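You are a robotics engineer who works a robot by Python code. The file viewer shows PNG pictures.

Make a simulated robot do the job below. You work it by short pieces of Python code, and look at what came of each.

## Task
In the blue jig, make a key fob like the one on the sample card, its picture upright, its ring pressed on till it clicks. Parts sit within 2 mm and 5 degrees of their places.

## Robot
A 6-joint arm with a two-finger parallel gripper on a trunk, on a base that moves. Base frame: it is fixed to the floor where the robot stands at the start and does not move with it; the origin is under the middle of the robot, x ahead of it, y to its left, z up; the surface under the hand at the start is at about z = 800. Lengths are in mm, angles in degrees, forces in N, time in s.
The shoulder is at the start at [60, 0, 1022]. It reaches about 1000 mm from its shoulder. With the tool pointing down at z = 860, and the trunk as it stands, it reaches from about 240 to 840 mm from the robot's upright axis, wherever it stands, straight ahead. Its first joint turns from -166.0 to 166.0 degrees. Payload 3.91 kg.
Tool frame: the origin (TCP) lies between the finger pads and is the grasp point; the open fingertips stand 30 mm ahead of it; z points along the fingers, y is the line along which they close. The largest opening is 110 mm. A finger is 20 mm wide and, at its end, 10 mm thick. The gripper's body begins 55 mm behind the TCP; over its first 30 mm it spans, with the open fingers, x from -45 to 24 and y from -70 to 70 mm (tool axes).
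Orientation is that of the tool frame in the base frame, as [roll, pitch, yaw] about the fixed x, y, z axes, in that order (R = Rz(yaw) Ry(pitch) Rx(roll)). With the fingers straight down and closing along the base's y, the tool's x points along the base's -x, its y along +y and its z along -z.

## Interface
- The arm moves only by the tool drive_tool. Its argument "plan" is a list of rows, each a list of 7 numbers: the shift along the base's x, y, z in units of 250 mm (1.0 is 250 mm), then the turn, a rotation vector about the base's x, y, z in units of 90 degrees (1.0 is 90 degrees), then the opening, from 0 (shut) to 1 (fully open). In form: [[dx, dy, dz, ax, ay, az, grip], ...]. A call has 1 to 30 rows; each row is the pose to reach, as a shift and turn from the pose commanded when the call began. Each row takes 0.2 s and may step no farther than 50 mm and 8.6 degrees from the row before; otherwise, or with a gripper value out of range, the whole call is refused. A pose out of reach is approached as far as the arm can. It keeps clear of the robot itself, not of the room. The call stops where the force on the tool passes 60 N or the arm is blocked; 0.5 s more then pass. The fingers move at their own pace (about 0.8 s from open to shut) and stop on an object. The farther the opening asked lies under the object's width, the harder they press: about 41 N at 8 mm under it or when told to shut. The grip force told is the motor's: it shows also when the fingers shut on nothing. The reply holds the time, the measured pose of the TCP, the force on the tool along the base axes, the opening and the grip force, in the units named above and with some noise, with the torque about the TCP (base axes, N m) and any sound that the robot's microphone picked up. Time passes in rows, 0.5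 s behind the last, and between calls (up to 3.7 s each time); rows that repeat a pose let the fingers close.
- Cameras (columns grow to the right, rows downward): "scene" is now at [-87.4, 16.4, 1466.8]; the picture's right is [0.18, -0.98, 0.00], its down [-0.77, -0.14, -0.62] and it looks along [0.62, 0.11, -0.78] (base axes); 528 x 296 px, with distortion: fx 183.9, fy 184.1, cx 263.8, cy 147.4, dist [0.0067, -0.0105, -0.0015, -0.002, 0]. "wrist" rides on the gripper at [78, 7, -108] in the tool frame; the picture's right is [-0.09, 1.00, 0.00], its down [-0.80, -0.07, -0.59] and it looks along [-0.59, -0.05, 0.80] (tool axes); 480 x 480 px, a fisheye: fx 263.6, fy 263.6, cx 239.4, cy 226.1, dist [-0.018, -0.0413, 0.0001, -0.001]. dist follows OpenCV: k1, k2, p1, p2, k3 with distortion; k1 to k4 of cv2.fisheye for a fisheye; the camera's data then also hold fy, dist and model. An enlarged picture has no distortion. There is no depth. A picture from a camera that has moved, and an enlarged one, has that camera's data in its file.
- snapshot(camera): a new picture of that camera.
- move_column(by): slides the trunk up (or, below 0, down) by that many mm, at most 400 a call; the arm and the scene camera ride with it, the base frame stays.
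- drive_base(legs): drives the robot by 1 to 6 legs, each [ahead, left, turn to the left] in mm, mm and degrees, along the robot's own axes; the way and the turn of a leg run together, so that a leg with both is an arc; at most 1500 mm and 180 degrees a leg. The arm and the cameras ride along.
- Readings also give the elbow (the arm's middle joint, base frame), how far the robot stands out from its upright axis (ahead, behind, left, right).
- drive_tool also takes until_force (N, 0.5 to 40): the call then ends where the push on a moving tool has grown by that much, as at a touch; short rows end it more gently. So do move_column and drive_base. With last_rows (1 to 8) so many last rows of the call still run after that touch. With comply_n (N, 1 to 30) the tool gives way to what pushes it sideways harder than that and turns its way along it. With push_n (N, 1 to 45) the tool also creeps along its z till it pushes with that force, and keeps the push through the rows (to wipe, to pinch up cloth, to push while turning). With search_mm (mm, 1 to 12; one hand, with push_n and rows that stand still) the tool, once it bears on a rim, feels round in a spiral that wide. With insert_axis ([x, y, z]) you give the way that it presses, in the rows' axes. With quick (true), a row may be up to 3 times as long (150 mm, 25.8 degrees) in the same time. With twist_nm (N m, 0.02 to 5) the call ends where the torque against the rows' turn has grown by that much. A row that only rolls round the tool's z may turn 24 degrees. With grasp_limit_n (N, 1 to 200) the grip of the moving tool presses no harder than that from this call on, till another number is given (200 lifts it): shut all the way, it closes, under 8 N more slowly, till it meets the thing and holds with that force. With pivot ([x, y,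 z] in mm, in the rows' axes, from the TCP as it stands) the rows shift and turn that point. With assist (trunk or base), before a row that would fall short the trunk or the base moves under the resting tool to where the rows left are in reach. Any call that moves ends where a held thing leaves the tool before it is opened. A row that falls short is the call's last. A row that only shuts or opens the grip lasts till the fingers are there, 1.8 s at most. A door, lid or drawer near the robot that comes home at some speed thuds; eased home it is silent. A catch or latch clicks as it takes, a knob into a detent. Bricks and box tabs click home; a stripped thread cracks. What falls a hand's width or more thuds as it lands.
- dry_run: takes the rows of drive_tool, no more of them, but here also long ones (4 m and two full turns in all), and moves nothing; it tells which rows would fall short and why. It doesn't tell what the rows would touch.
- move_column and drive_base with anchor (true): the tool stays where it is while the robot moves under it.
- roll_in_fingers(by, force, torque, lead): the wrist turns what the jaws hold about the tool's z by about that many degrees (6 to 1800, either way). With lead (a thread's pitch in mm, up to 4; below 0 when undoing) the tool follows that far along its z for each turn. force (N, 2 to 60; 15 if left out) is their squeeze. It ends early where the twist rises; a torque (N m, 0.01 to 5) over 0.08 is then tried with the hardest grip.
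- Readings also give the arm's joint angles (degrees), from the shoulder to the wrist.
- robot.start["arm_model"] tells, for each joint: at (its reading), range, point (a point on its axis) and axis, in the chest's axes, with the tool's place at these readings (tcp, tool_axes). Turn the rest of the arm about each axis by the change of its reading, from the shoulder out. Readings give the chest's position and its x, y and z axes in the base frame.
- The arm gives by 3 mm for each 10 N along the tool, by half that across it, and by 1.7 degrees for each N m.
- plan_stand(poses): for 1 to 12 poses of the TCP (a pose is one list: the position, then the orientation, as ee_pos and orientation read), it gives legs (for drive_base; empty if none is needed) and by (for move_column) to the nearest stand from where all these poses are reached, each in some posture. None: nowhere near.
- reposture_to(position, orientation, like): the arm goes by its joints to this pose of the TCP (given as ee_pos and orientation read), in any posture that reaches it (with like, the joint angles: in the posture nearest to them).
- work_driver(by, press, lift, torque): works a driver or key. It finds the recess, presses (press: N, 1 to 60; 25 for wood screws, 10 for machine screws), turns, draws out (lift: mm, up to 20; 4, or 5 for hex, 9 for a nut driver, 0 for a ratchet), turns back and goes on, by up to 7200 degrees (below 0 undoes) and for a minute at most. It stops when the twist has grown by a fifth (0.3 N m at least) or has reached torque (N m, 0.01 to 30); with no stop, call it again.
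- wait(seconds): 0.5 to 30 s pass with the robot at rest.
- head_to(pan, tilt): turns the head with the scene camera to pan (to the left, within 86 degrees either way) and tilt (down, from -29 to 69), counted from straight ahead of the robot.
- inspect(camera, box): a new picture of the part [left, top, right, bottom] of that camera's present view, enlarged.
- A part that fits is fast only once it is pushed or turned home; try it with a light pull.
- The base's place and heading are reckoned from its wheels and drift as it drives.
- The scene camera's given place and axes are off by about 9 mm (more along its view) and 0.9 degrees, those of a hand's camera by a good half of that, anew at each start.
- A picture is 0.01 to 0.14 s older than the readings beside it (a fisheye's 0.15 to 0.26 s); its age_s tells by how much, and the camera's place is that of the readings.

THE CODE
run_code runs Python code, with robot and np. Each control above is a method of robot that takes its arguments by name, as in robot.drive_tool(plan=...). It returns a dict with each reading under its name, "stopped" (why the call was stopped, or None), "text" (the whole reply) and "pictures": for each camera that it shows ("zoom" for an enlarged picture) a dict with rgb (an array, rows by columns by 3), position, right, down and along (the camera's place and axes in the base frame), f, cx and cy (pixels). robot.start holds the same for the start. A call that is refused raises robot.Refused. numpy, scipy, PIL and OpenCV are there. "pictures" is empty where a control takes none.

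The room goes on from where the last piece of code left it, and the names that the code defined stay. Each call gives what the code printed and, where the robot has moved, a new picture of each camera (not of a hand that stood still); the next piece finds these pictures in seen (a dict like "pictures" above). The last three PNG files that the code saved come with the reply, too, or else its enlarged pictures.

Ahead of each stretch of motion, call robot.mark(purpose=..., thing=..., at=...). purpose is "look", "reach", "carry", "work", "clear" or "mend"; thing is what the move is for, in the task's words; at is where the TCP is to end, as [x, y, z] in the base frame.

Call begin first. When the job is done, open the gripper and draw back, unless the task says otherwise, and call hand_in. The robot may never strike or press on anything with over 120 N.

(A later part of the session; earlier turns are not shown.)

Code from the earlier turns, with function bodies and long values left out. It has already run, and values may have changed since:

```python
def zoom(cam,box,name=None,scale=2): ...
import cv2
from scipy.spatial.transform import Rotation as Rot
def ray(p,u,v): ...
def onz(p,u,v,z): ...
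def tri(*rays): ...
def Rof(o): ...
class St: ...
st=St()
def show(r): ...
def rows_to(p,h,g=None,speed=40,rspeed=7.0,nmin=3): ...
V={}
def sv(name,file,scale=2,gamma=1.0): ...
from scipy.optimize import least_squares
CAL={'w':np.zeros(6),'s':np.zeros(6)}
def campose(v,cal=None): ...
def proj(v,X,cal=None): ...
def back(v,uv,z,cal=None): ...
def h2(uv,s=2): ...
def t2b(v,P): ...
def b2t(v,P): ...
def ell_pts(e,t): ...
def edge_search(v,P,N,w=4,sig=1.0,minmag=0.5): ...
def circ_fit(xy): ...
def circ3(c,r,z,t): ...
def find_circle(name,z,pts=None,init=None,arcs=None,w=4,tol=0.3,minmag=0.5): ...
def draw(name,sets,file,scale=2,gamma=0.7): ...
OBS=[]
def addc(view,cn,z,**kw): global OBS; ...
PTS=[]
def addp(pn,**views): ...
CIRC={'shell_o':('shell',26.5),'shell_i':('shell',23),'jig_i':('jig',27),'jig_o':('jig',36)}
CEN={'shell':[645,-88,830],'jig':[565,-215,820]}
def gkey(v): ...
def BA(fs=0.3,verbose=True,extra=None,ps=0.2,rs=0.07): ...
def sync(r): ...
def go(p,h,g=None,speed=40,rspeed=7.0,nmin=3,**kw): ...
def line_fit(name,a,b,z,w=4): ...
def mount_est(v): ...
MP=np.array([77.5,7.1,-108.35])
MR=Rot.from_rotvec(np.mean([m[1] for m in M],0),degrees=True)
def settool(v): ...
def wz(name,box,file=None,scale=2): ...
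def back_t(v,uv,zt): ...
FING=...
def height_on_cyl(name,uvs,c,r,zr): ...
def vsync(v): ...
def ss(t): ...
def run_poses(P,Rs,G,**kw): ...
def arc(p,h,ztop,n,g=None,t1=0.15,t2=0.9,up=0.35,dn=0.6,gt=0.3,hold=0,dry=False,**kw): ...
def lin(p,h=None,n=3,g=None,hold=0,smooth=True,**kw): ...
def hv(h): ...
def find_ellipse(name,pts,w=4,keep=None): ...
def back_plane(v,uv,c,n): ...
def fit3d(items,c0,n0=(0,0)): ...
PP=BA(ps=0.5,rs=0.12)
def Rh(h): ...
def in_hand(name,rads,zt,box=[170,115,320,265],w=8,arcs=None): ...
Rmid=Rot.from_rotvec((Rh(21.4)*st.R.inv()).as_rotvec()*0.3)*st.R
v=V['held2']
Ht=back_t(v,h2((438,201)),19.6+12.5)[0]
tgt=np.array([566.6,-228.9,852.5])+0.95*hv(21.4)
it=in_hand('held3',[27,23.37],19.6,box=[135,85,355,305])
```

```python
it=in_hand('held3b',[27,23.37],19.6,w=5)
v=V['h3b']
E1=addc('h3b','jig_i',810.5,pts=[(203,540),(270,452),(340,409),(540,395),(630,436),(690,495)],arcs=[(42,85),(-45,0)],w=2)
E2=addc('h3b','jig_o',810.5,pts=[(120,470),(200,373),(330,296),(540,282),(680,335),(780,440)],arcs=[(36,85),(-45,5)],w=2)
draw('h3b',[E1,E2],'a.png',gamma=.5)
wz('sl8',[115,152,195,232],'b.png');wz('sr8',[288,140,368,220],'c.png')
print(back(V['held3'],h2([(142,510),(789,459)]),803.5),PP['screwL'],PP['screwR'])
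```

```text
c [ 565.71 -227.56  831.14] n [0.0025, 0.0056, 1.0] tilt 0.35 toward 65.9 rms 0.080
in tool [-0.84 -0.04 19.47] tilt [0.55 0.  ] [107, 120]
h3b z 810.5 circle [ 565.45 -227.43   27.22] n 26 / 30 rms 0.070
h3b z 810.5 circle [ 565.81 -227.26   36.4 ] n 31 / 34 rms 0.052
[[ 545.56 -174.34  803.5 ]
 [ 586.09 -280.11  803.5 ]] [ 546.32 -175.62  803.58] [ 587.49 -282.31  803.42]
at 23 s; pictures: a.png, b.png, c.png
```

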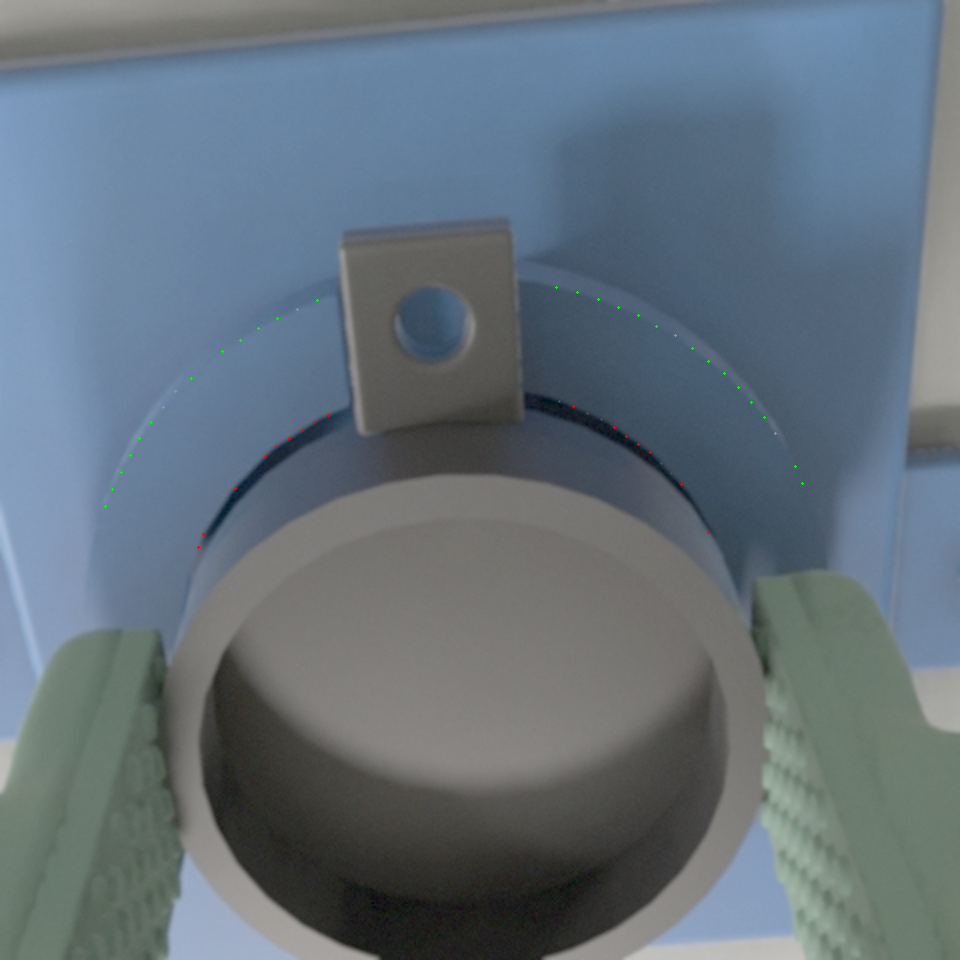

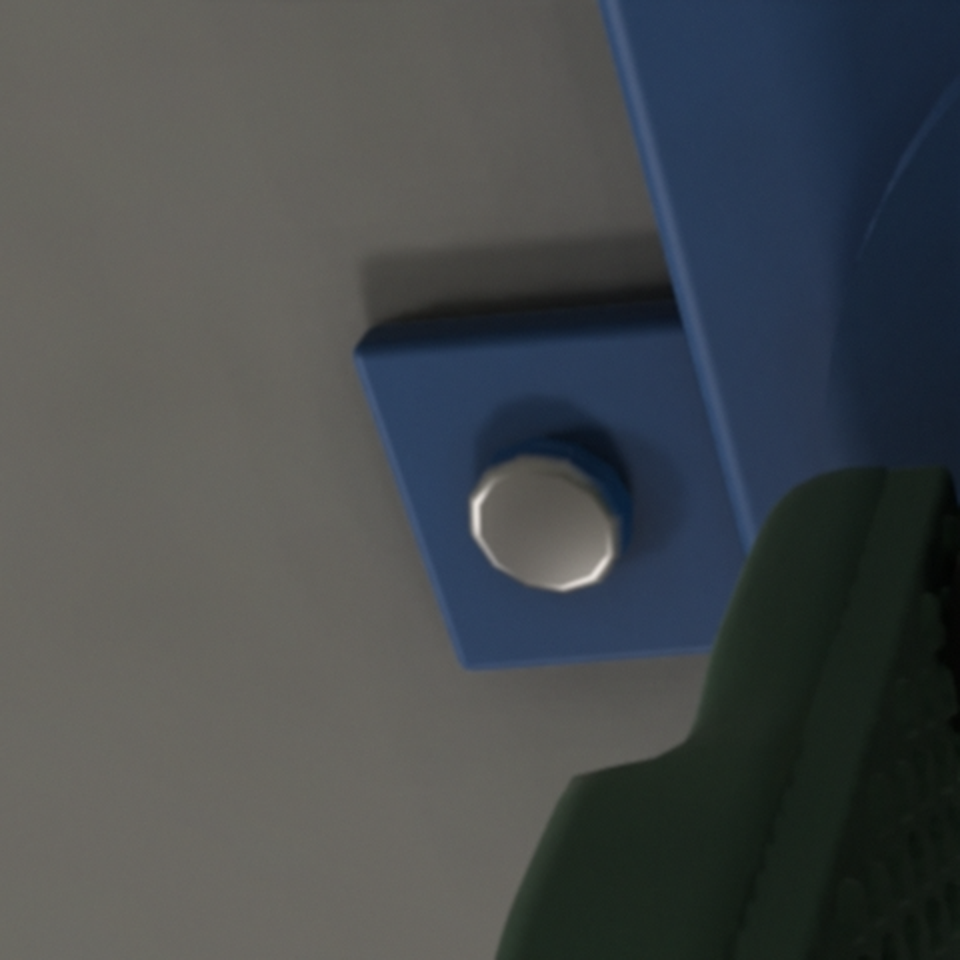

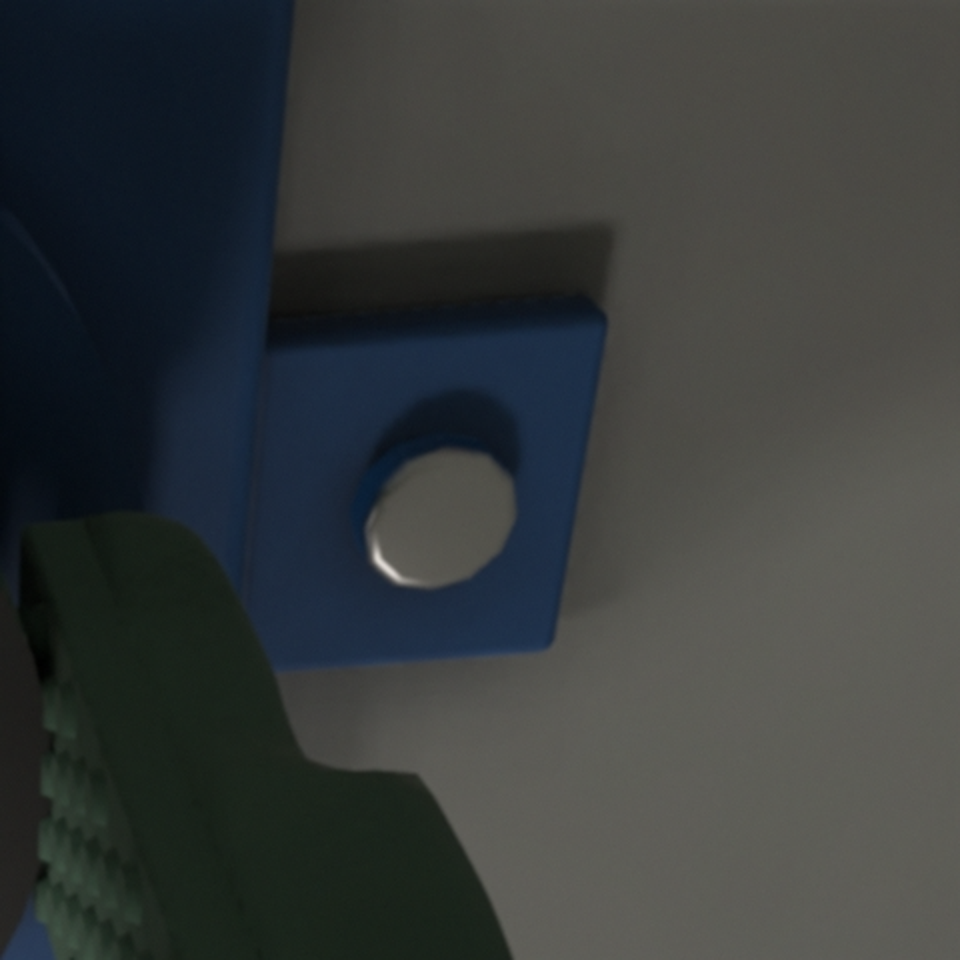

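```python
import inspect as _i
GC={}
def campose(v,cal=None):
    if cal is None:
        c=(CAL['s'] if v.get('scene') else CAL['w'])+GC.get(gkey(v),0)
    else: c=cal['s'] if v.get('scene') else cal['w']
    if 'R0' not in v: v['R0']=Rot.from_matrix(np.array([v['right'],v['down'],v['along']]).T).as_matrix()
    R=v['R0']
    return np.array(v['position'])+R@c[:3], R@Rot.from_rotvec(c[3:],degrees=True).as_matrix()
def gkey(v): return (bool(v.get('scene')),)+tuple(np.round(np.array(v['position'])*10).astype(int).tolist())
def toolpose(v):
    o,R=campose(v);c=CAL['w']
    mp=MP+MR.apply(c[:3]);mr=MR*Rot.from_rotvec(c[3:],degrees=True)
    Rt=Rot.from_matrix(R)*mr.inv();return o-Rt.apply(mp),Rt
def t2b0(v,P): return v['ee']+Rof(v['ori']).apply(P)
def t2b(v,P): p,R=toolpose(v);return p+R.apply(P)
def b2t(v,P): p,R=toolpose(v);return R.inv().apply(np.array(P)-p)
def back_t(v,uv,zt):
    o,R=campose(v);uv=np.atleast_2d(uv)
    d=np.c_[(uv[:,0]-v['cx'])/v['f'],(uv[:,1]-v['cy'])/v['f'],np.ones(len(uv))]@R.T
    p,Rt=toolpose(v);Ri=Rt.inv();o=Ri.apply(o-p);d=Ri.apply(d)
    return o+d*((zt-o[2])/d[:,2])[:,None]
def BA(fs=0.3,verbose=False,extra=None,ps=0.7,rs=0.14):
    used=sorted({o[0] for o in OBS}|{p[0] for p in PTS})
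    groups=sorted({gkey(V[k]) for k in used})
    pn=sorted({p[1] for p in PTS});cn=sorted({o[1] for o in OBS});ce=sorted({CIRC[c][0] for c in cn})
    x0=[*CAL['w'],*CAL['s']];ix={}
    for g in groups: ix[g]=len(x0);x0+=list(GC.get(g,np.zeros(6)))
    for n in pn:
        ix['p'+n]=len(x0);x0+=list(PP[n] if n in PP else tri(*[ray(V[k],*uv) for k,m,uv in PTS if m==n])[0])
    for n in ce: ix['c'+n]=len(x0);x0+=list(CEN[n])
    for n in cn: ix['r'+n]=len(x0);x0+=[CIRC[n][1]]
    def cal(x,v):
        i=ix[gkey(v)];return {'w':x[:6]+x[i:i+6],'s':x[6:12]+x[i:i+6]}
    FX=[(V[n],t2b0(V[n],[P[0]*.955,P[1]+.15*np.sign(P[1]),P[2]]),h2(uv)) for n,P,uv in FING]
    def f(x,parts=False):
        R={}
        R['prior']=np.r_[x[:6]/[3,3,5,.4,.4,.4],x[6:12]/[6,6,9,.7,.7,.7]]
        R['pose']=np.concatenate([x[ix[g]:ix[g]+6]/([ps]*3+[rs]*3) for g in groups])
        R['fing']=np.concatenate([(proj(v,X,{'w':x[:6]})[0]-uv)/v['f']*150/fs for v,X,uv in FX])
        R['pts']=np.concatenate([(proj(V[k],x[ix['p'+n]:ix['p'+n]+3],cal(x,V[k]))[0]-uv)/0.8 for k,n,uv in PTS])
        for k,n,E in OBS:
            c=x[ix['c'+CIRC[n][0]]:][:3];B=back(V[k],E,c[2],cal(x,V[k]))
            sc=V[k]['f']/np.linalg.norm(c-V[k]['position'])
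            R[k+':'+n]=(np.linalg.norm(B[:,:2]-c[:2],axis=1)-x[ix['r'+n]])*sc/0.6*np.sqrt(8/max(len(E),80))
        if extra: R['extra']=np.array(extra(lambda n,k=3:x[ix[n]:ix[n]+k]))
        return R if parts else np.concatenate(list(R.values()))
    s=least_squares(f,np.array(x0,float),loss='soft_l1',f_scale=2,x_scale='jac',max_nfev=12);x=s.x
    sd=np.sqrt(np.diag(np.linalg.pinv(s.jac.T@s.jac)))
    CAL['w']=x[:6];CAL['s']=x[6:12]
    print('w',x[:6],sd[:6])
    for n in pn:
        i=ix['p'+n];PP[n]=x[i:i+3]
        if verbose or 'screw' in n: print(n,x[i:i+3],sd[i:i+3])
    for n in ce: i=ix['c'+n];CEN[n]=x[i:i+3];print(n,x[i:i+3],sd[i:i+3])
    for n in cn: i=ix['r'+n];CIRC[n]=(CIRC[n][0],x[i]);print(n,'r %.2f'%x[i],end='; ')
    print();print({k:round(float(np.sqrt((v**2).sum())),1) for k,v in f(x,True).items() if ':' not in k or (v**2).sum()>3})
    for g in groups: GC[g]=x[ix[g]:ix[g]+6]
def tp(name):
    p,R=toolpose(V[name]);print(name,'tool',p,R.as_euler('xyz',degrees=True),'| cmd',st.p,st.R.as_euler('xyz',degrees=True));return p,R
addp('screwL',sl8=(545,523));addp('screwR',sr8=(441,518))
BA();tp('h3b')
print('shell top',t2b(V['h3b'],[-0.85,-0.04,19.5]),'bottom',t2b(V['h3b'],[-0.97,-0.04,37.5]),'jig',CEN['jig'],'screw mid',(PP['screwL']+PP['screwR'])/2)
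d=PP['screwL']-PP['screwR'];print(np.degrees(np.arctan2(d[1],d[0]))-90)
```

```text
w [-2.91 -2.65  6.97  0.24  0.18  0.14] [0.34 0.35 0.34 0.13 0.11 0.1 ]
screwL [ 546.1  -175.05  803.72] [0.52 0.54 0.77]
screwR [ 587.   -281.59  803.49] [0.57 0.81 0.84]
jig [ 566.29 -228.21  811.1 ] [0.52 0.62 0.74]
shell [645.49 -97.1  821.84] [0.39 0.46 0.75]
jig_i r 27.37; jig_o r 36.97; shell_i r 23.33; shell_o r 26.95; 
{'prior': 2.8, 'pose': 4.1, 'fing': 2.3, 'pts': 3.1}
h3b tool [ 567.58 -227.91  851.72] [179.68  -0.32  21.3 ] | cmd [ 567.48 -228.55  852.5 ] [180.    0.   21.4]
shell top [ 566.91 -228.24  832.22] bottom [ 566.93 -228.34  814.22] jig [ 566.29 -228.21  811.1 ] screw mid [ 566.55 -228.32  803.6 ]
21.002704690167675
at 23 s; pictures: none, as the robot has not moved
```

```python
p0=st.p.copy()
P=[p0+np.array([-.4,.05,-dz]) for dz in (1.5,3,4.5,6,7.5,9,10.3,11.3)]
r=run_poses(P,[Rh(21.9)]*len(P),[0]*len(P),until_force=5)
z=wz('h4',[135,85,355,305]);sv('h4','a.png',gamma=.7);print(z['ee'])
z=wz('h4b',[175,100,315,240]);sv('h4b','b.png',gamma=.55)
```

```text
{'stopped': "stopped in row 8: the force on the tool changed by as much as was asked; the commanded pose now lies on the row's line, as far along as the tool got", 'time_s': 24.9, 'ee_pos': [566.2, -228.4, 844.6], 'orientation': [179.7, -0.1, 21.9], 'ft_force': [0.0, -0.4, 0.3], 'wrist_torque': [0.01, 0.0, 0.0], 'width': 52.9, 'gripper_force': 41.7, 'joint angles': [17.5, 52.4, 0.0, 78.5, 0.0, 48.8, 140.7], 'chest position': [1.9, 0.1, 1020.8]}
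>> stopped in row 8: the force on the tool changed by as much as was asked; the commanded pose now lies on the row's line, as far along as the tool got
[ 568.3  -228.01  844.12]
at 25 s; pictures: scene, wrist, a.png, b.png
```

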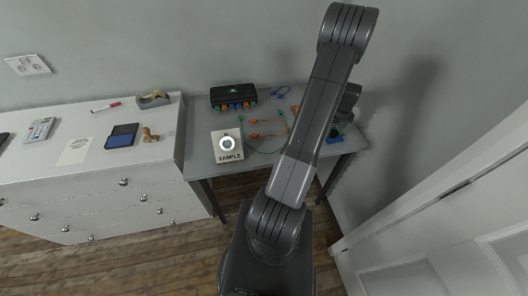

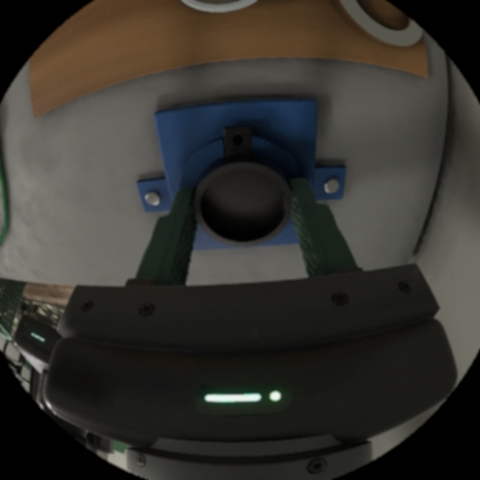

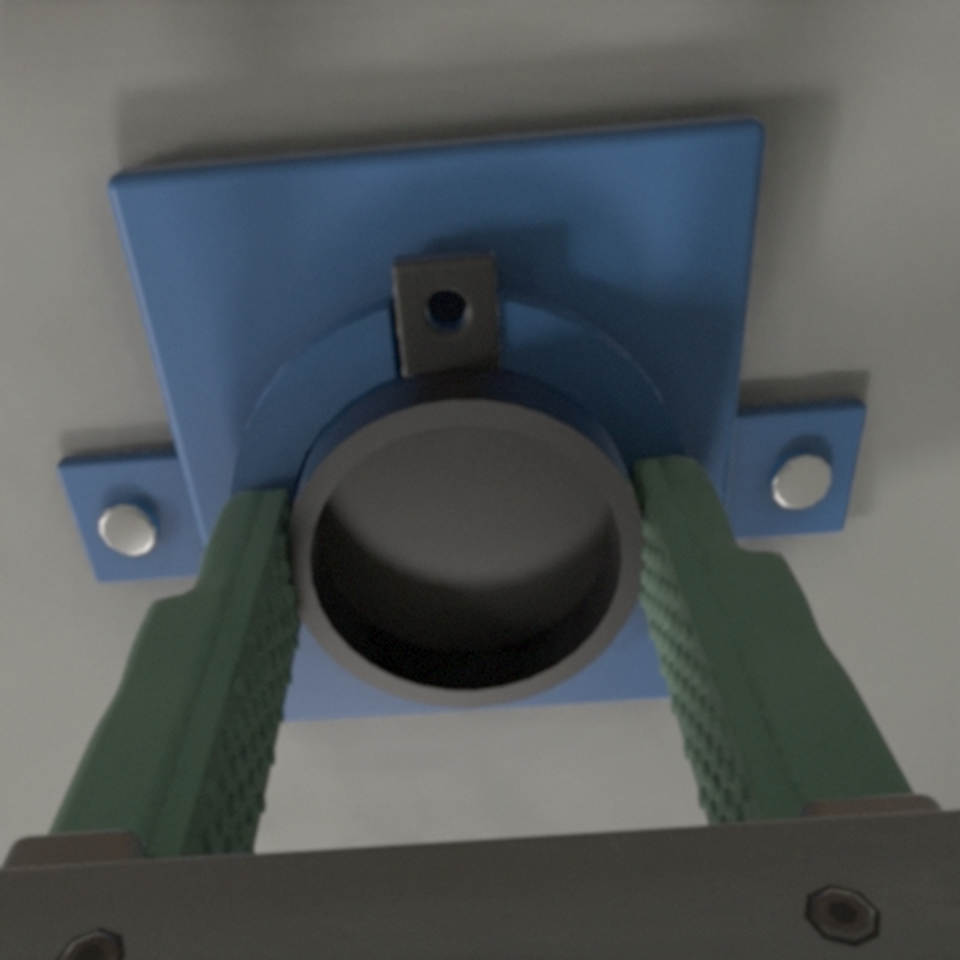

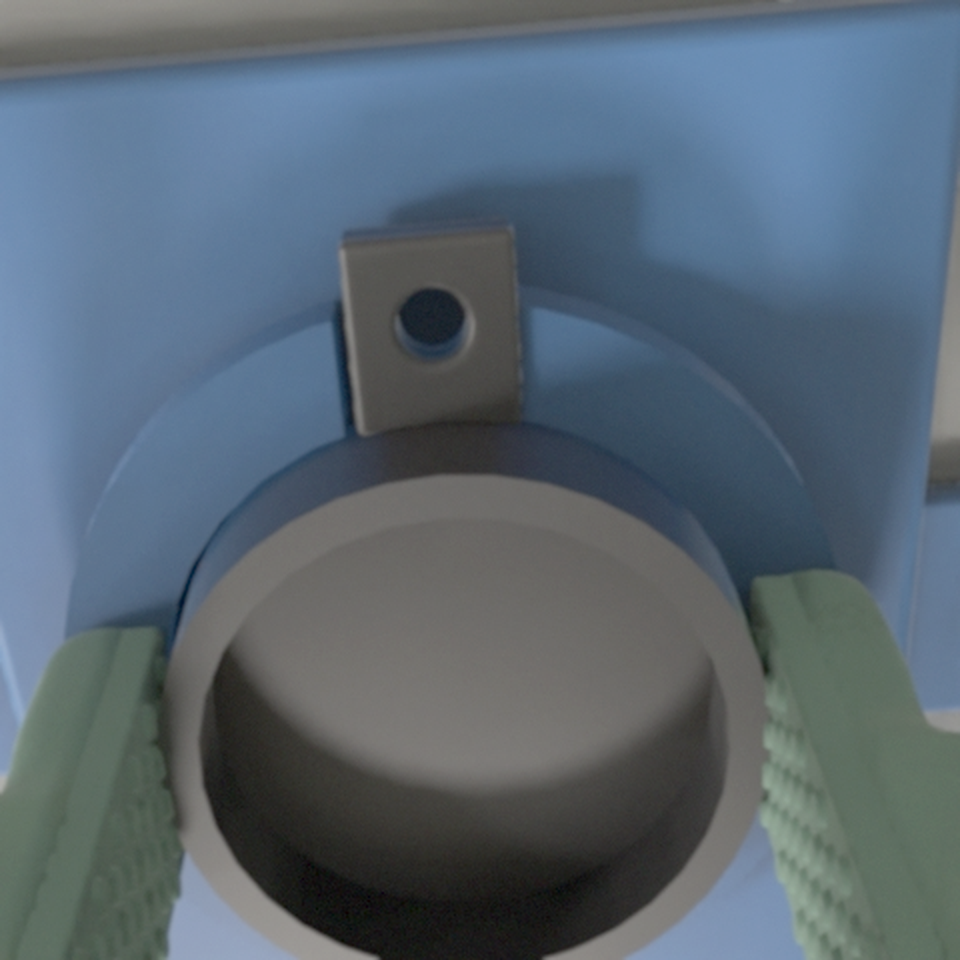

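```python
addp('screwL',h4=(127,530));addp('screwR',h4=(802,482))
addp('trayNL',fl3=(284,157))
addp('plateL',held3=(127,178),h4=(110,184),jig2=(763,212),s_jig=(213,208))
addp('plateR',held3=(746,116),h4=(763,126),jig6=(793,198),jig2=(909,720),s_jig=(586,150))
BA(verbose=True);tp('h4');tp('h3b')
print('table',height_on_cyl('fl3',[(310,117)],PP['trayNL'],0,(790,805)),height_on_cyl('s_tray',[(197,567)],PP['trayNL'],0,(790,805)),height_on_cyl('jig2',[(759,185)],PP['plateL'],0,(790,805)))
v=V['held2']
# tab end: top and bottom edges in the tool frame
for zt in (31,32,33,36,37,38,39): print(zt,back_t(v,h2([(350,126),(511,111)]),zt).ravel(),back_t(v,h2([(353,113),(508,99)]),zt).ravel())
t=np.radians(np.r_[np.arange(-70,-20,2),np.arange(22,70,2)])
draw('held2',[proj(v,t2b(v,circ3([-.95,-.04],26.95,zt,t))) for zt in (35.5,37.5,39.5)],'a.png')
```

```text
w [-2.91 -2.68  6.97  0.22  0.18  0.15] [0.33 0.35 0.34 0.12 0.11 0.1 ]
Etop [368.44 186.04 827.72] [1.01 1.18 2.02]
baseR [ 749.27 -135.05  818.48] [0.78 0.79 1.1 ]
cardBL [314.33 277.97 808.37] [0.9  0.84 2.27]
cardBR [357.55 166.66 807.83] [0.97 1.25 2.07]
cardTL [398.2  310.29 914.05] [1.38 0.68 2.07]
hole [644.31 -62.28 809.42] [0.4  0.44 0.91]
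peak [ 765.66 -155.47  819.14] [0.83 0.86 1.07]
plateL [ 601.03 -167.26  803.44] [0.44 0.45 0.69]
plateR [ 632.93 -250.53  803.46] [0.45 0.64 0.81]
screwL [ 546.28 -174.86  803.88] [0.47 0.45 0.69]
screwR [ 587.13 -281.63  803.56] [0.51 0.7  0.78]
sun [ 754.58 -154.13  818.92] [0.77 0.83 1.05]
tentL [711.99 -65.54 818.97] [0.7  0.56 1.22]
tentTop [735.24 -51.7  818.74] [0.87 0.55 1.29]
trayFL [755.34  -7.84 803.01] [1.33 0.62 1.75]
trayNL [588.52 -75.5  804.09] [0.42 0.43 0.86]
jig [ 566.44 -228.14  811.19] [0.46 0.52 0.67]
shell [645.51 -97.05 821.91] [0.37 0.42 0.7 ]
jig_i r 27.39; jig_o r 36.99; shell_i r 23.32; shell_o r 26.94; 
{'prior': 2.8, 'pose': 4.4, 'fing': 2.3, 'pts': 6.8}
h4 tool [ 567.97 -228.26  843.91] [179.81  -0.21  21.66] | cmd [ 566.2 -228.4  844.6] [179.7  -0.1  21.9]
h3b tool [ 567.84 -227.81  852.11] [179.7   -0.34  21.23] | cmd [ 566.2 -228.4  844.6] [179.7  -0.1  21.9]
table [796.5] [797.75] [797.8]
31 [41.18 -6.19 31.   41.18  7.29 31.  ] [42.19 -5.81 31.   42.15  7.1  31.  ]
32 [40.92 -6.27 32.   40.92  7.32 32.  ] [41.94 -5.89 32.   41.9   7.13 32.  ]
33 [40.66 -6.34 33.   40.66  7.34 33.  ] [41.69 -5.96 33.   41.65  7.15 33.  ]
36 [39.87 -6.58 36.   39.87  7.42 36.  ] [40.92 -6.19 36.   40.88  7.22 36.  ]
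37 [39.61 -6.65 37.   39.61  7.44 37.  ] [40.67 -6.26 37.   40.63  7.24 37.  ]
38 [39.35 -6.73 38.   39.35  7.47 38.  ] [40.41 -6.33 38.   40.37  7.27 38.  ]
39 [39.09 -6.81 39.   39.09  7.49 39.  ] [40.16 -6.41 39.   40.12  7.29 39.  ]
at 25 s; pictures: a.png
```

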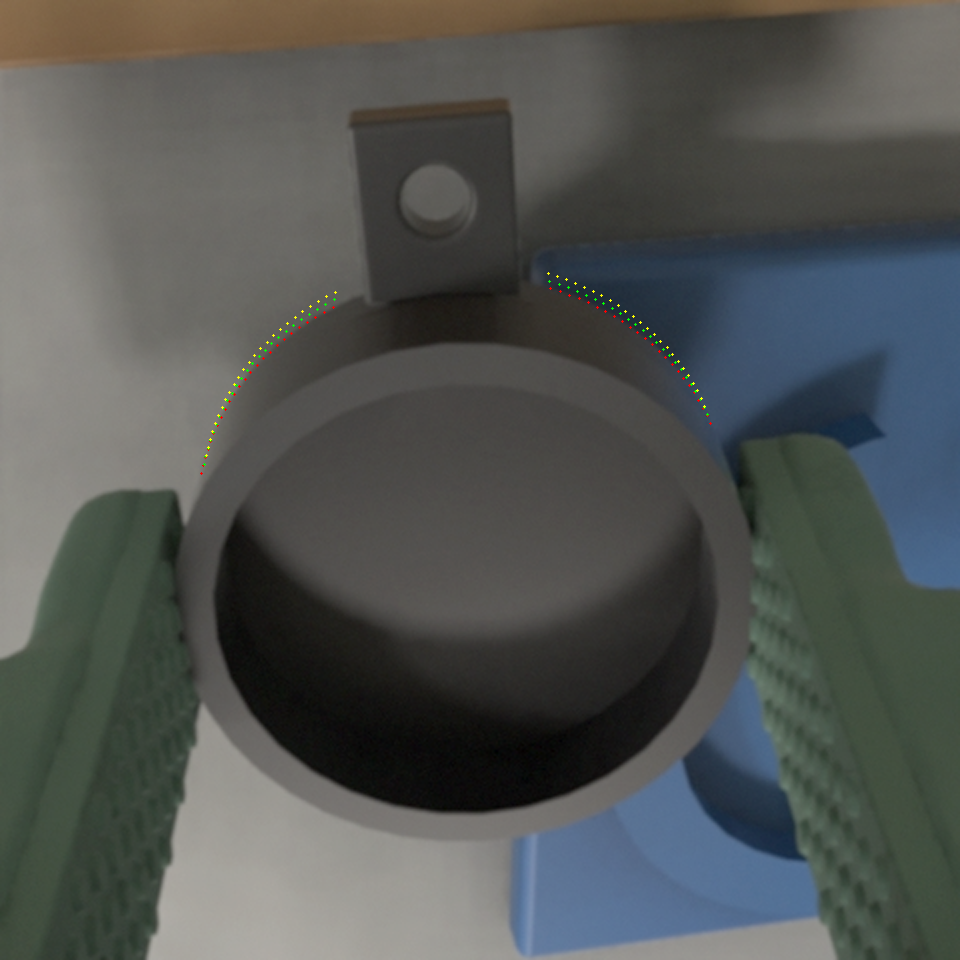

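```python
def line_px(name,a,b,w=3):
    v=V[name];a=h2(a);b=h2(b)
    for ww in (w,2):
        P=a+(b-a)*np.linspace(0,1,30)[:,None];d=(b-a)/np.linalg.norm(b-a)
        E,m=edge_search(v,P,np.tile([d[1],-d[0]],(30,1)),ww)
        vx,vy,x0,y0=cv2.fitLine(E.astype(np.float32),cv2.DIST_HUBER,0.5,.01,.001).ravel()
        d2=np.array([vx,vy]);p0=np.array([x0,y0]);a=p0+d2*((a-p0)@d2);b=p0+d2*((b-p0)@d2)
    return np.array([a,b])
D=[]
for w_,(nl,al,bl),(nr,ar,br) in [(109.9,('fl2',(502,359),(597,643)),('fr2',(340,446),(295,717))),
   (73.9,('fl3',(485,548),(555,812)),('fr3',(302,391),(280,700))),
   (73.9,('shell4',(67,498),(111,662)),('shell4',(851,433),(837,606))),
   (65.8,('drop2',(57,642),(102,828)),('drop2',(857,573),(844,768)))]:
    o=[]
    for n_,a,b in ((nl,al,bl),(nr,ar,br)):
        a=np.array(a,float);b=np.array(b,float)
        q=back_t(V[n_],line_px(n_,a+(b-a)*.1,a+(b-a)*.85),30);o.append(q[:,1].mean());print(w_,q.ravel())
    D.append((w_/2,(o[1]-o[0])/2,(o[1]+o[0])/2))
D=np.array(D);print(D.round(3).tolist());k,b=np.polyfit(D[:,0],D[:,1],1);print(1/k,b/k)
print(back_t(V['shell5'],h2([(172,489),(738,442)]),30),back_t(V['h3b'],h2([(161,628),(751,579)]),30))
```

```text
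109.9 [  7.76 -55.06  30.    -6.6  -55.07  30.  ]
109.9 [ 7.78 55.09 30.   -6.2  55.04 30.  ]
73.9 [  7.86 -37.32  30.    -6.16 -37.33  30.  ]
73.9 [ 7.67 37.22 30.   -6.93 37.22 30.  ]
73.9 [  7.81 -37.3   30.    -6.51 -37.32  30.  ]
73.9 [ 7.87 37.22 30.   -6.46 37.2  30.  ]
65.8 [  7.6  -33.24  30.    -6.5  -33.27  30.  ]
65.8 [ 7.94 33.16 30.   -6.17 33.21 30.  ]
[[54.95, 55.064, -0.0], [36.95, 37.273, -0.05], [36.95, 37.261, -0.048], [32.9, 33.22, -0.037]]
1.0102858001956956 0.685736385343683
[[  9.6  -27.28  30.  ]
 [  9.67  26.74  30.  ]] [[  9.55 -26.74  30.  ]
 [  9.62  26.77  30.  ]]
at 25 s; pictures: none, as the robot has not moved
```

```python
st.p=np.array([567.08,-228.5,844.2]);st.R=Rh(21.9)
p1=st.p+np.array([0,0,-2.5])
r=run_poses([st.p+np.array([0,0,-1.5]),p1,p1,p1],[st.R]*4,[0,0,63/110,63/110])
z=wz('h5',[135,85,355,305]);sv('h5','a.png',gamma=.7);print(z['ee'])
z=wz('h5b',[170,115,320,265]);sv('h5b','b.png',gamma=.55)
```

```text
{'stopped': None, 'time_s': 26.2, 'ee_pos': [567.4, -228.3, 844.9], 'orientation': [180.0, -0.1, 21.7], 'ft_force': [-0.1, 0.3, 8.8], 'wrist_torque': [0.23, 0.15, 0.02], 'width': 62.9, 'gripper_force': 0.0, 'joint angles': [17.5, 52.6, 0.0, 78.1, 0.0, 49.3, 140.7], 'chest position': [-0.4, -0.2, 1022.2]}
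>> mean force: [-0.64, -0.13, 7.55]
[ 568.33 -226.25  842.86]
at 26 s; pictures: scene, wrist, a.png, b.png
```

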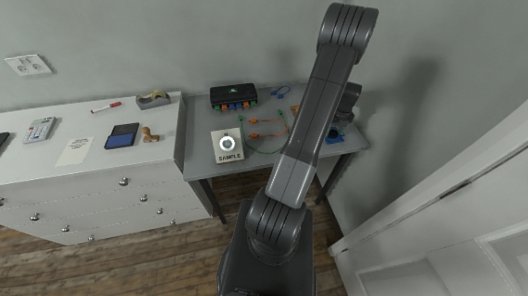

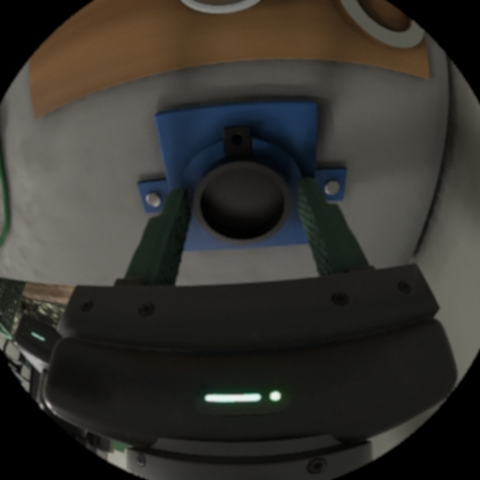

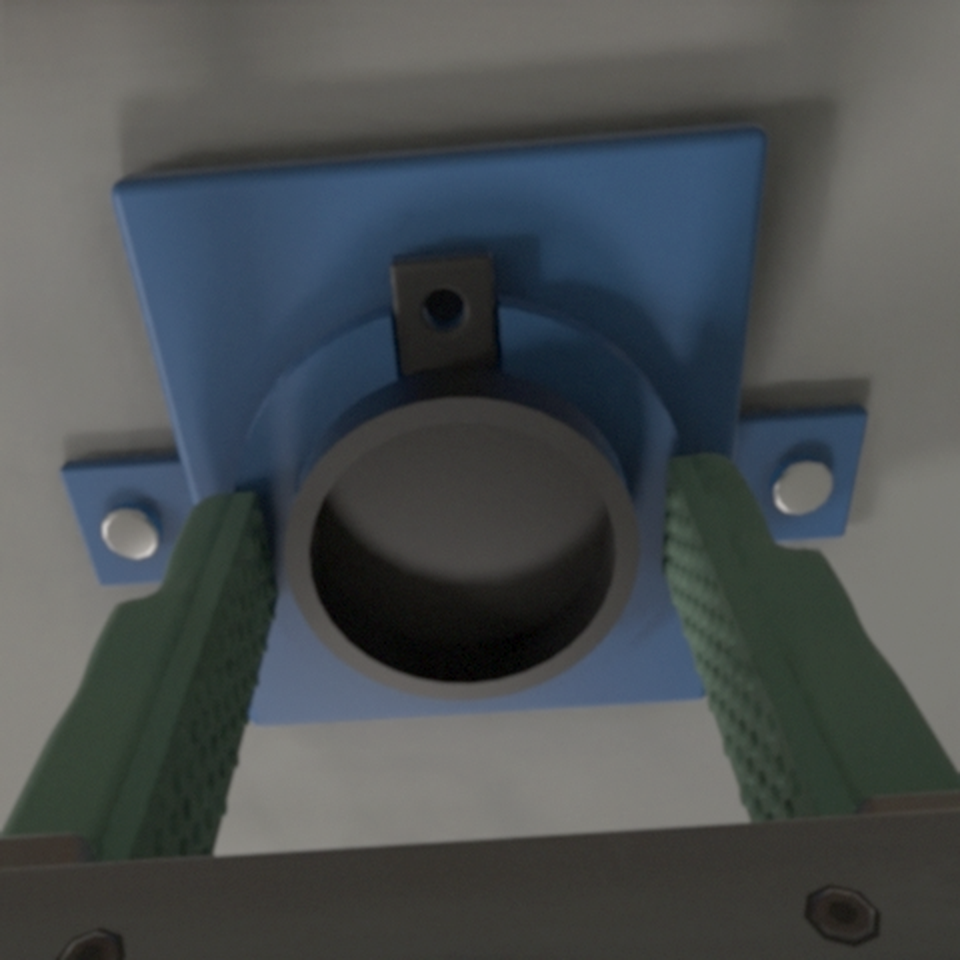

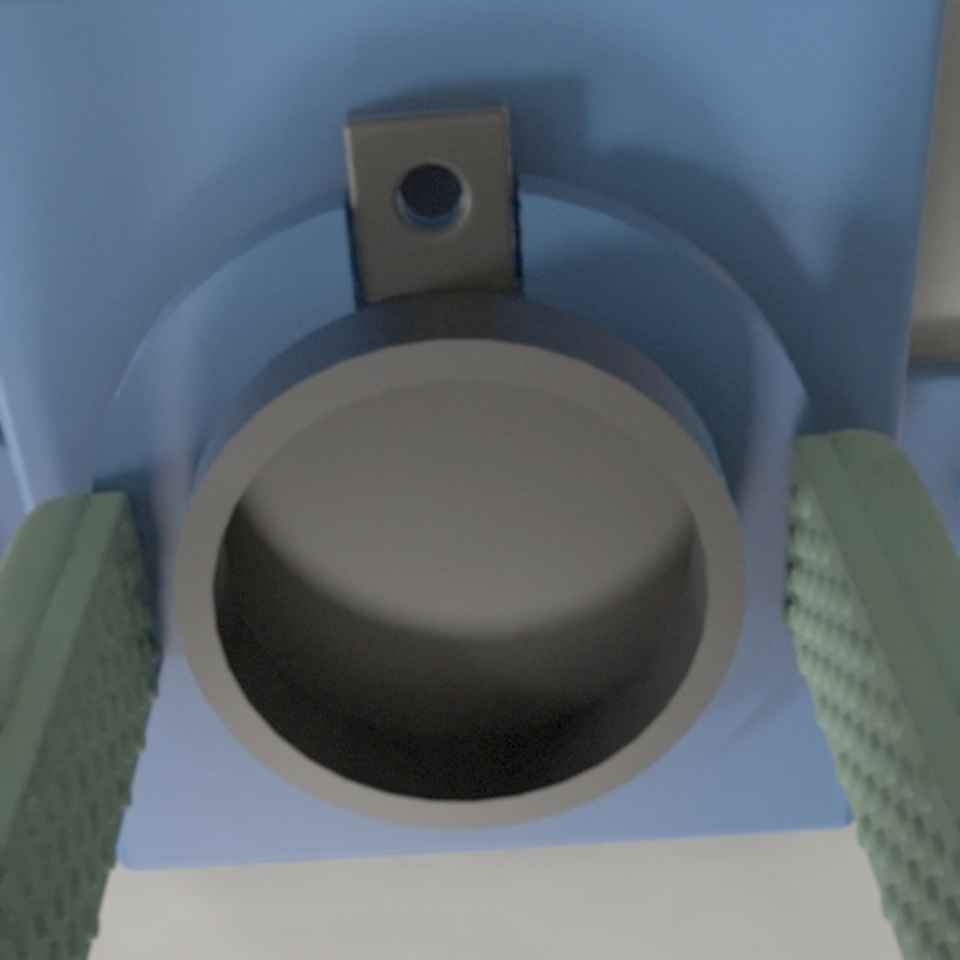

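```python
wz('tl9',[140,155,220,235]);sv('tl9','a.png',gamma=.5)
wz('tr9',[270,150,350,230]);sv('tr9','b.png',gamma=.5)
zz=zoom('scene',[310,120,356,146],'c.png');V['s_9']=dict(zz);V['s_9']['scene']=True
```

```text
at 26 s; pictures: a.png, b.png, c.png
```

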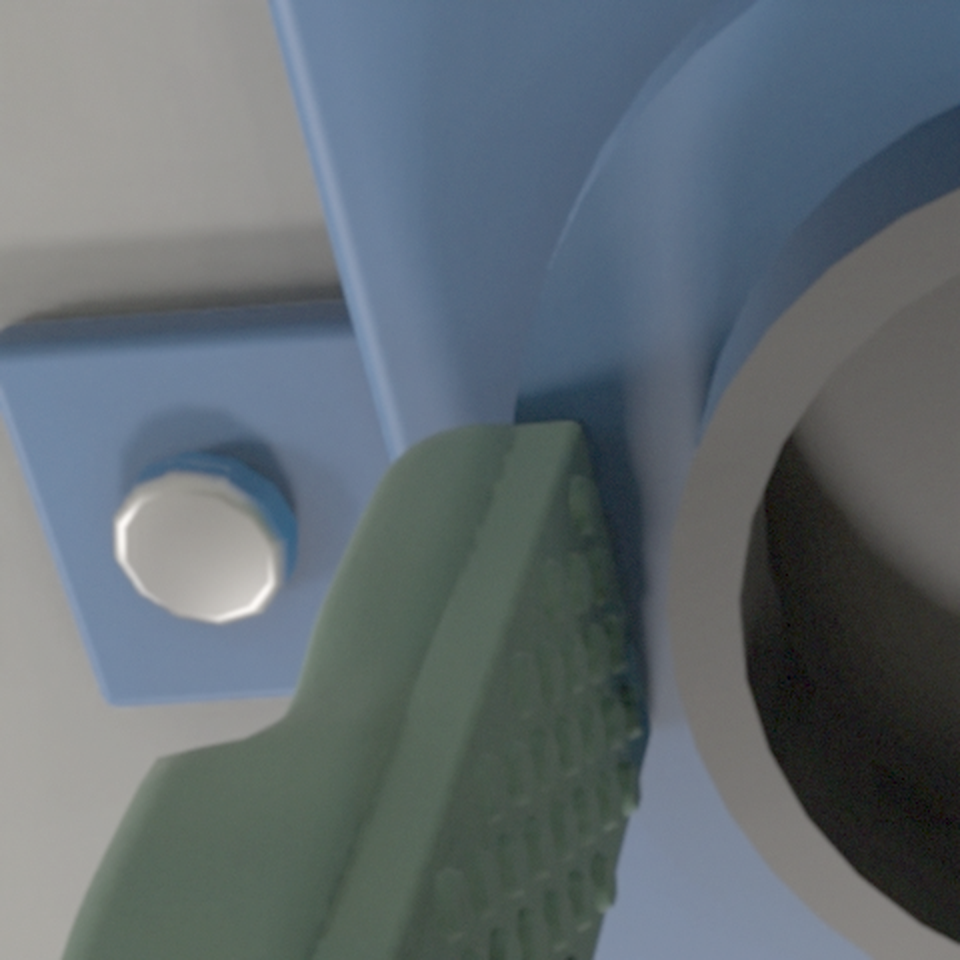

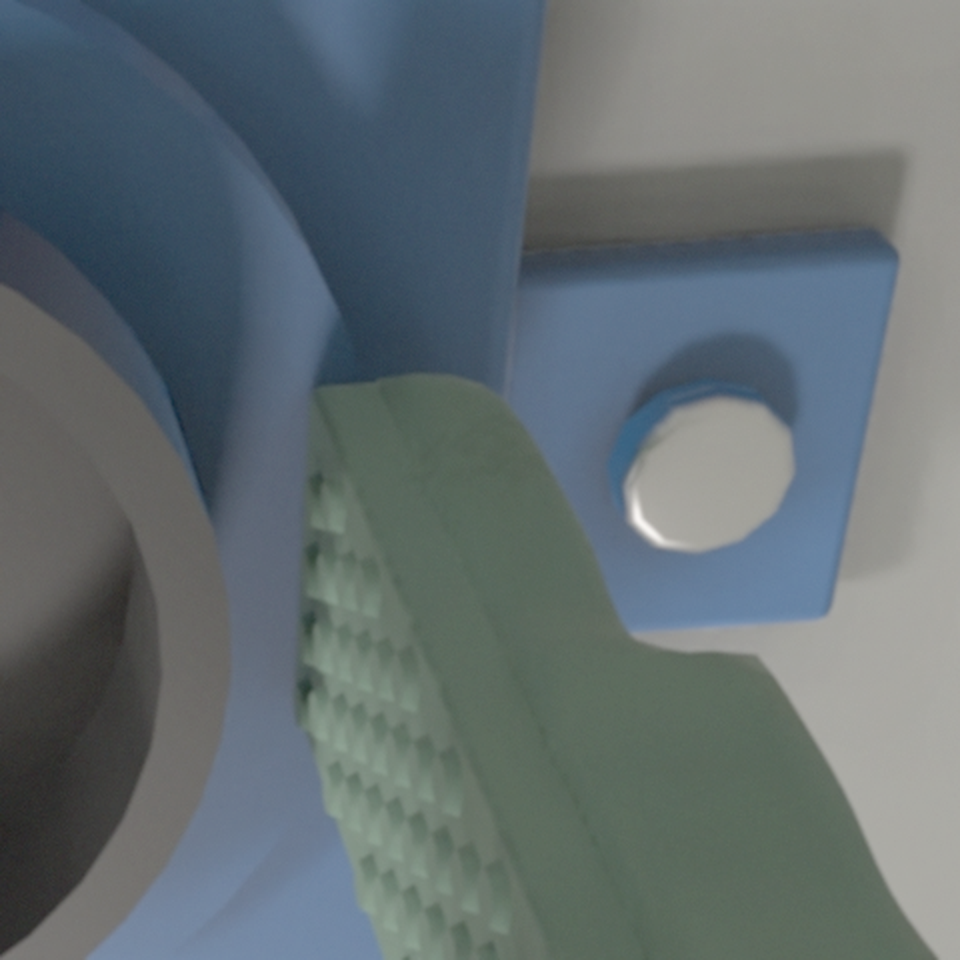

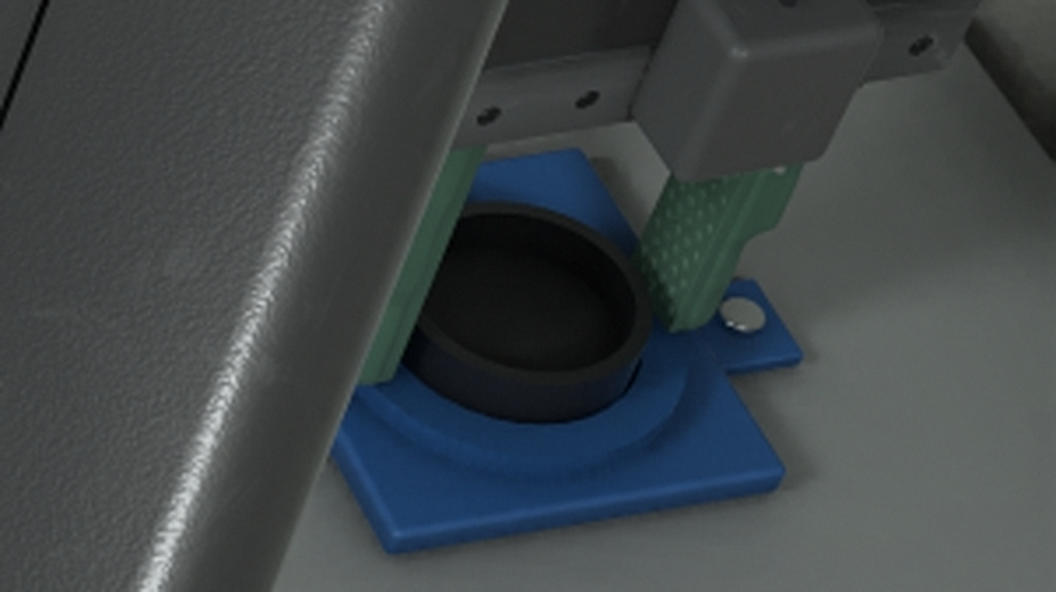

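```python
CIRC['sj_o']=('sj',26.95);CIRC['sj_i']=('sj',23.33);CEN['sj']=[566.4,-228.2,822]
E1=addc('h5b','sj_o',822,pts=[(174,595),(460,339),(747,585),(460,829)]);E2=addc('h5b','sj_i',822,pts=[(213,595),(460,381),(708,590),(460,801)])
draw('h5b',[E1,E2],'a.png')
E1=addc('s_9','sj_o',822,pts=[(500,201),(651,315),(550,385),(420,325),(590,232)],tol=.5,arcs=[(-215,60)],w=3)
E2=addc('s_9','sj_i',822,pts=[(500,213),(634,312),(550,371),(435,318)],tol=.5,arcs=[(-215,60)],w=3)
draw('s_9',[E1,E2],'b.png')
addp('screwL',tl9=(198,549));addp('screwR',tr9=(710,474),s_9=(742.5,313))
addp('tipR',tr9=(293,697),s_9=(670,332));addp('tipL',tl9=(640,725),s_9=(391,381))
PTS[:]=[p for p in PTS if not p[1].startswith('plate')]
BA();print(PP['tipR'],PP['tipL']);tp('h5b')
print(b2t(V['h5b'],PP['tipR']),b2t(V['h5b'],PP['tipL']),b2t(V['h5b'],CEN['sj']),b2t(V['h5b'],CEN['jig']))
line_fit('h5b',(358,290),(345,135),809.5);line_fit('h5b',(513,170),(509,115),809.5)
print(back(V['h5b'],h2((433,199)),CEN['sj'][2]-12.5)[0]-CEN['sj'])
```

```text
h5b z 822 circle [ 567.24 -226.05   26.91] n 113 / 120 rms 0.048
h5b z 822 circle [ 567.3  -226.08   23.21] n 120 / 120 rms 0.044
s_9 z 822 circle [ 567.62 -227.34   26.93] n 74 / 92 rms 0.126
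s_9 z 822 circle [ 567.65 -227.38   23.27] n 85 / 92 rms 0.080
w [-2.89 -2.66  6.98  0.22  0.18  0.16] [0.33 0.33 0.34 0.12 0.11 0.1 ]
screwL [ 546.27 -174.82  803.91] [0.44 0.41 0.65]
screwR [ 587.11 -281.59  803.54] [0.47 0.63 0.72]
jig [ 566.44 -228.14  811.19] [0.43 0.48 0.64]
shell [645.52 -97.05 821.92] [0.36 0.4  0.68]
sj [ 566.66 -227.6   821.78] [0.47 0.49 0.68]
jig_i r 27.38; jig_o r 36.99; shell_i r 23.32; shell_o r 26.94; sj_i r 23.30; sj_o r 26.93; 
{'prior': 2.8, 'pose': 4.8, 'fing': 2.4, 'pts': 30.4, 'h5b:sj_o': 7.1, 'h5b:sj_i': 7.3, 's_9:sj_o': 3.3, 's_9:sj_i': 3.4}
[ 572.13 -261.06  813.58] [ 545.81 -198.82  811.04]
h5b tool [ 568.24 -227.26  842.97] [179.83   0.17  21.82] | cmd [ 567.08 -228.5   841.7 ] [180.    0.   21.9]
[-8.86 32.73 29.52] [-10.16 -34.84  31.86] [-1.53 -0.34 21.2 ] [-1.91  0.05 31.79]
h5b line [ 589.59 -210.14  809.5 ] [ 602.76 -206.68  809.5 ] heading 14.73 n 31
h5b line [ 603.92 -220.82  809.5 ] [ 608.19 -219.11  809.5 ] heading 21.79 n 40
[ 32.85  12.61 -12.5 ]
at 26 s; pictures: a.png, b.png
```

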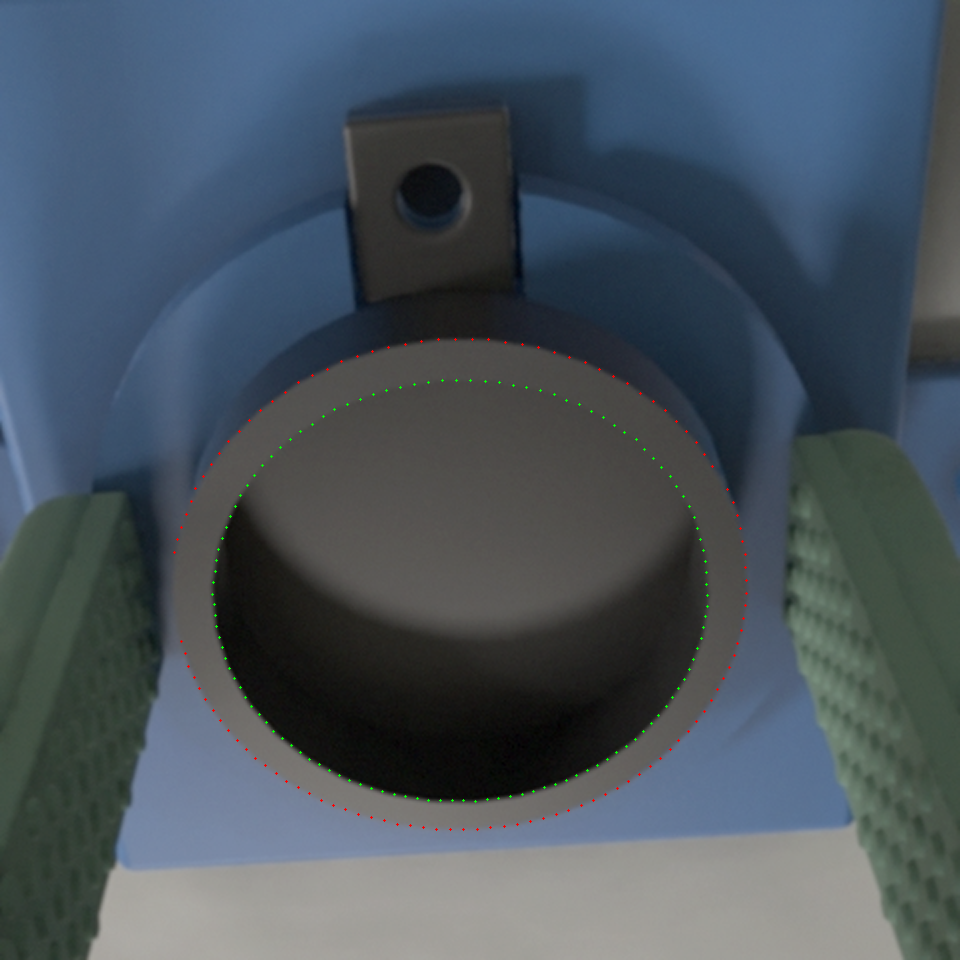

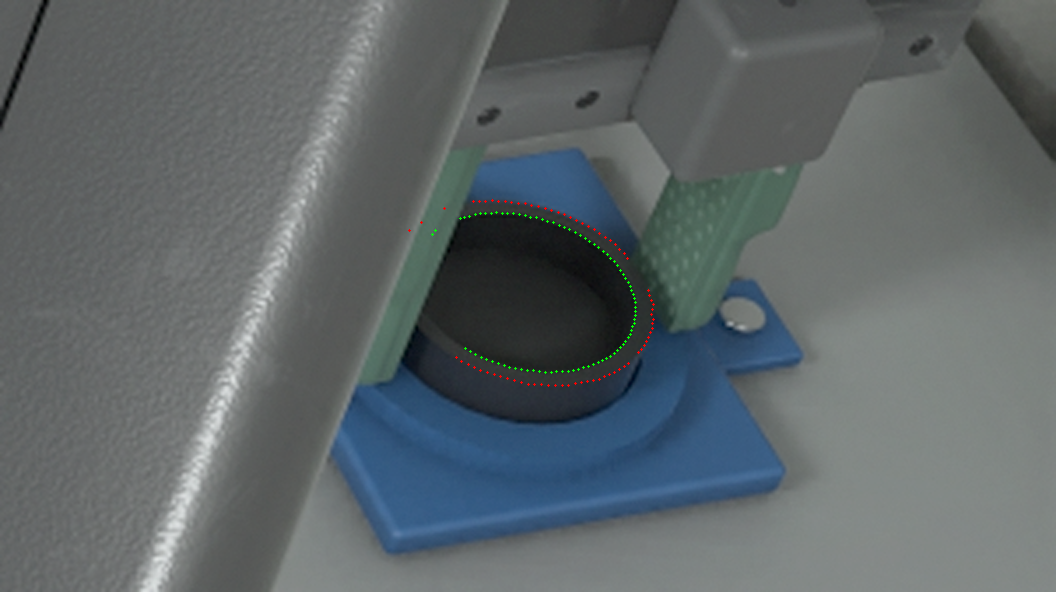

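```python
_ls=least_squares
def least_squares(f,x0,**kw):
    if 'max_nfev' in kw:
        x0=_ls(f,x0,x_scale='jac',max_nfev=15).x
    return _ls(f,x0,**kw)
BA();print(PP['tipR'],PP['tipL']);tp('h5b');tp('h4')
print(b2t(V['h5b'],PP['tipR']),b2t(V['h5b'],PP['tipL']),b2t(V['h5b'],CEN['sj']),b2t(V['h5b'],CEN['jig']))
d=back(V['h5b'],h2((433,199)),CEN['sj'][2]-12.5)[0]-CEN['sj'];print(d,np.degrees(np.arctan2(d[1],d[0])))
```

```text
w [-2.98 -2.64  6.98  0.24  0.21  0.13] [0.33 0.33 0.34 0.12 0.11 0.1 ]
screwL [ 546.35 -174.65  804.08] [0.43 0.41 0.64]
screwR [ 587.27 -280.92  803.87] [0.47 0.62 0.71]
jig [ 566.54 -227.71  811.43] [0.43 0.47 0.63]
shell [645.51 -96.79 822.2 ] [0.36 0.4  0.68]
sj [ 567.57 -227.25  822.43] [0.46 0.48 0.66]
jig_i r 27.32; jig_o r 36.89; shell_i r 23.28; shell_o r 26.89; sj_i r 23.20; sj_o r 26.88; 
{'prior': 2.8, 'pose': 4.7, 'fing': 2.3, 'pts': 4.1}
[ 570.91 -260.92  811.79] [ 547.01 -200.84  811.7 ]
h5b tool [ 568.56 -227.4   843.2 ] [179.93   0.09  21.84] | cmd [ 567.08 -228.5   841.7 ] [180.    0.   21.9]
h4 tool [ 567.81 -228.01  843.65] [179.85  -0.22  21.72] | cmd [ 567.08 -228.5   841.7 ] [180.    0.   21.9]
[-10.23  31.95  31.47] [-10.07 -32.7   31.48] [-0.83 -0.54 20.77] [-1.94 -0.5  31.77]
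[ 32.4  12.3 -12.5] 20.79327800254301
at 26 s; pictures: none, as the robot has not moved
```

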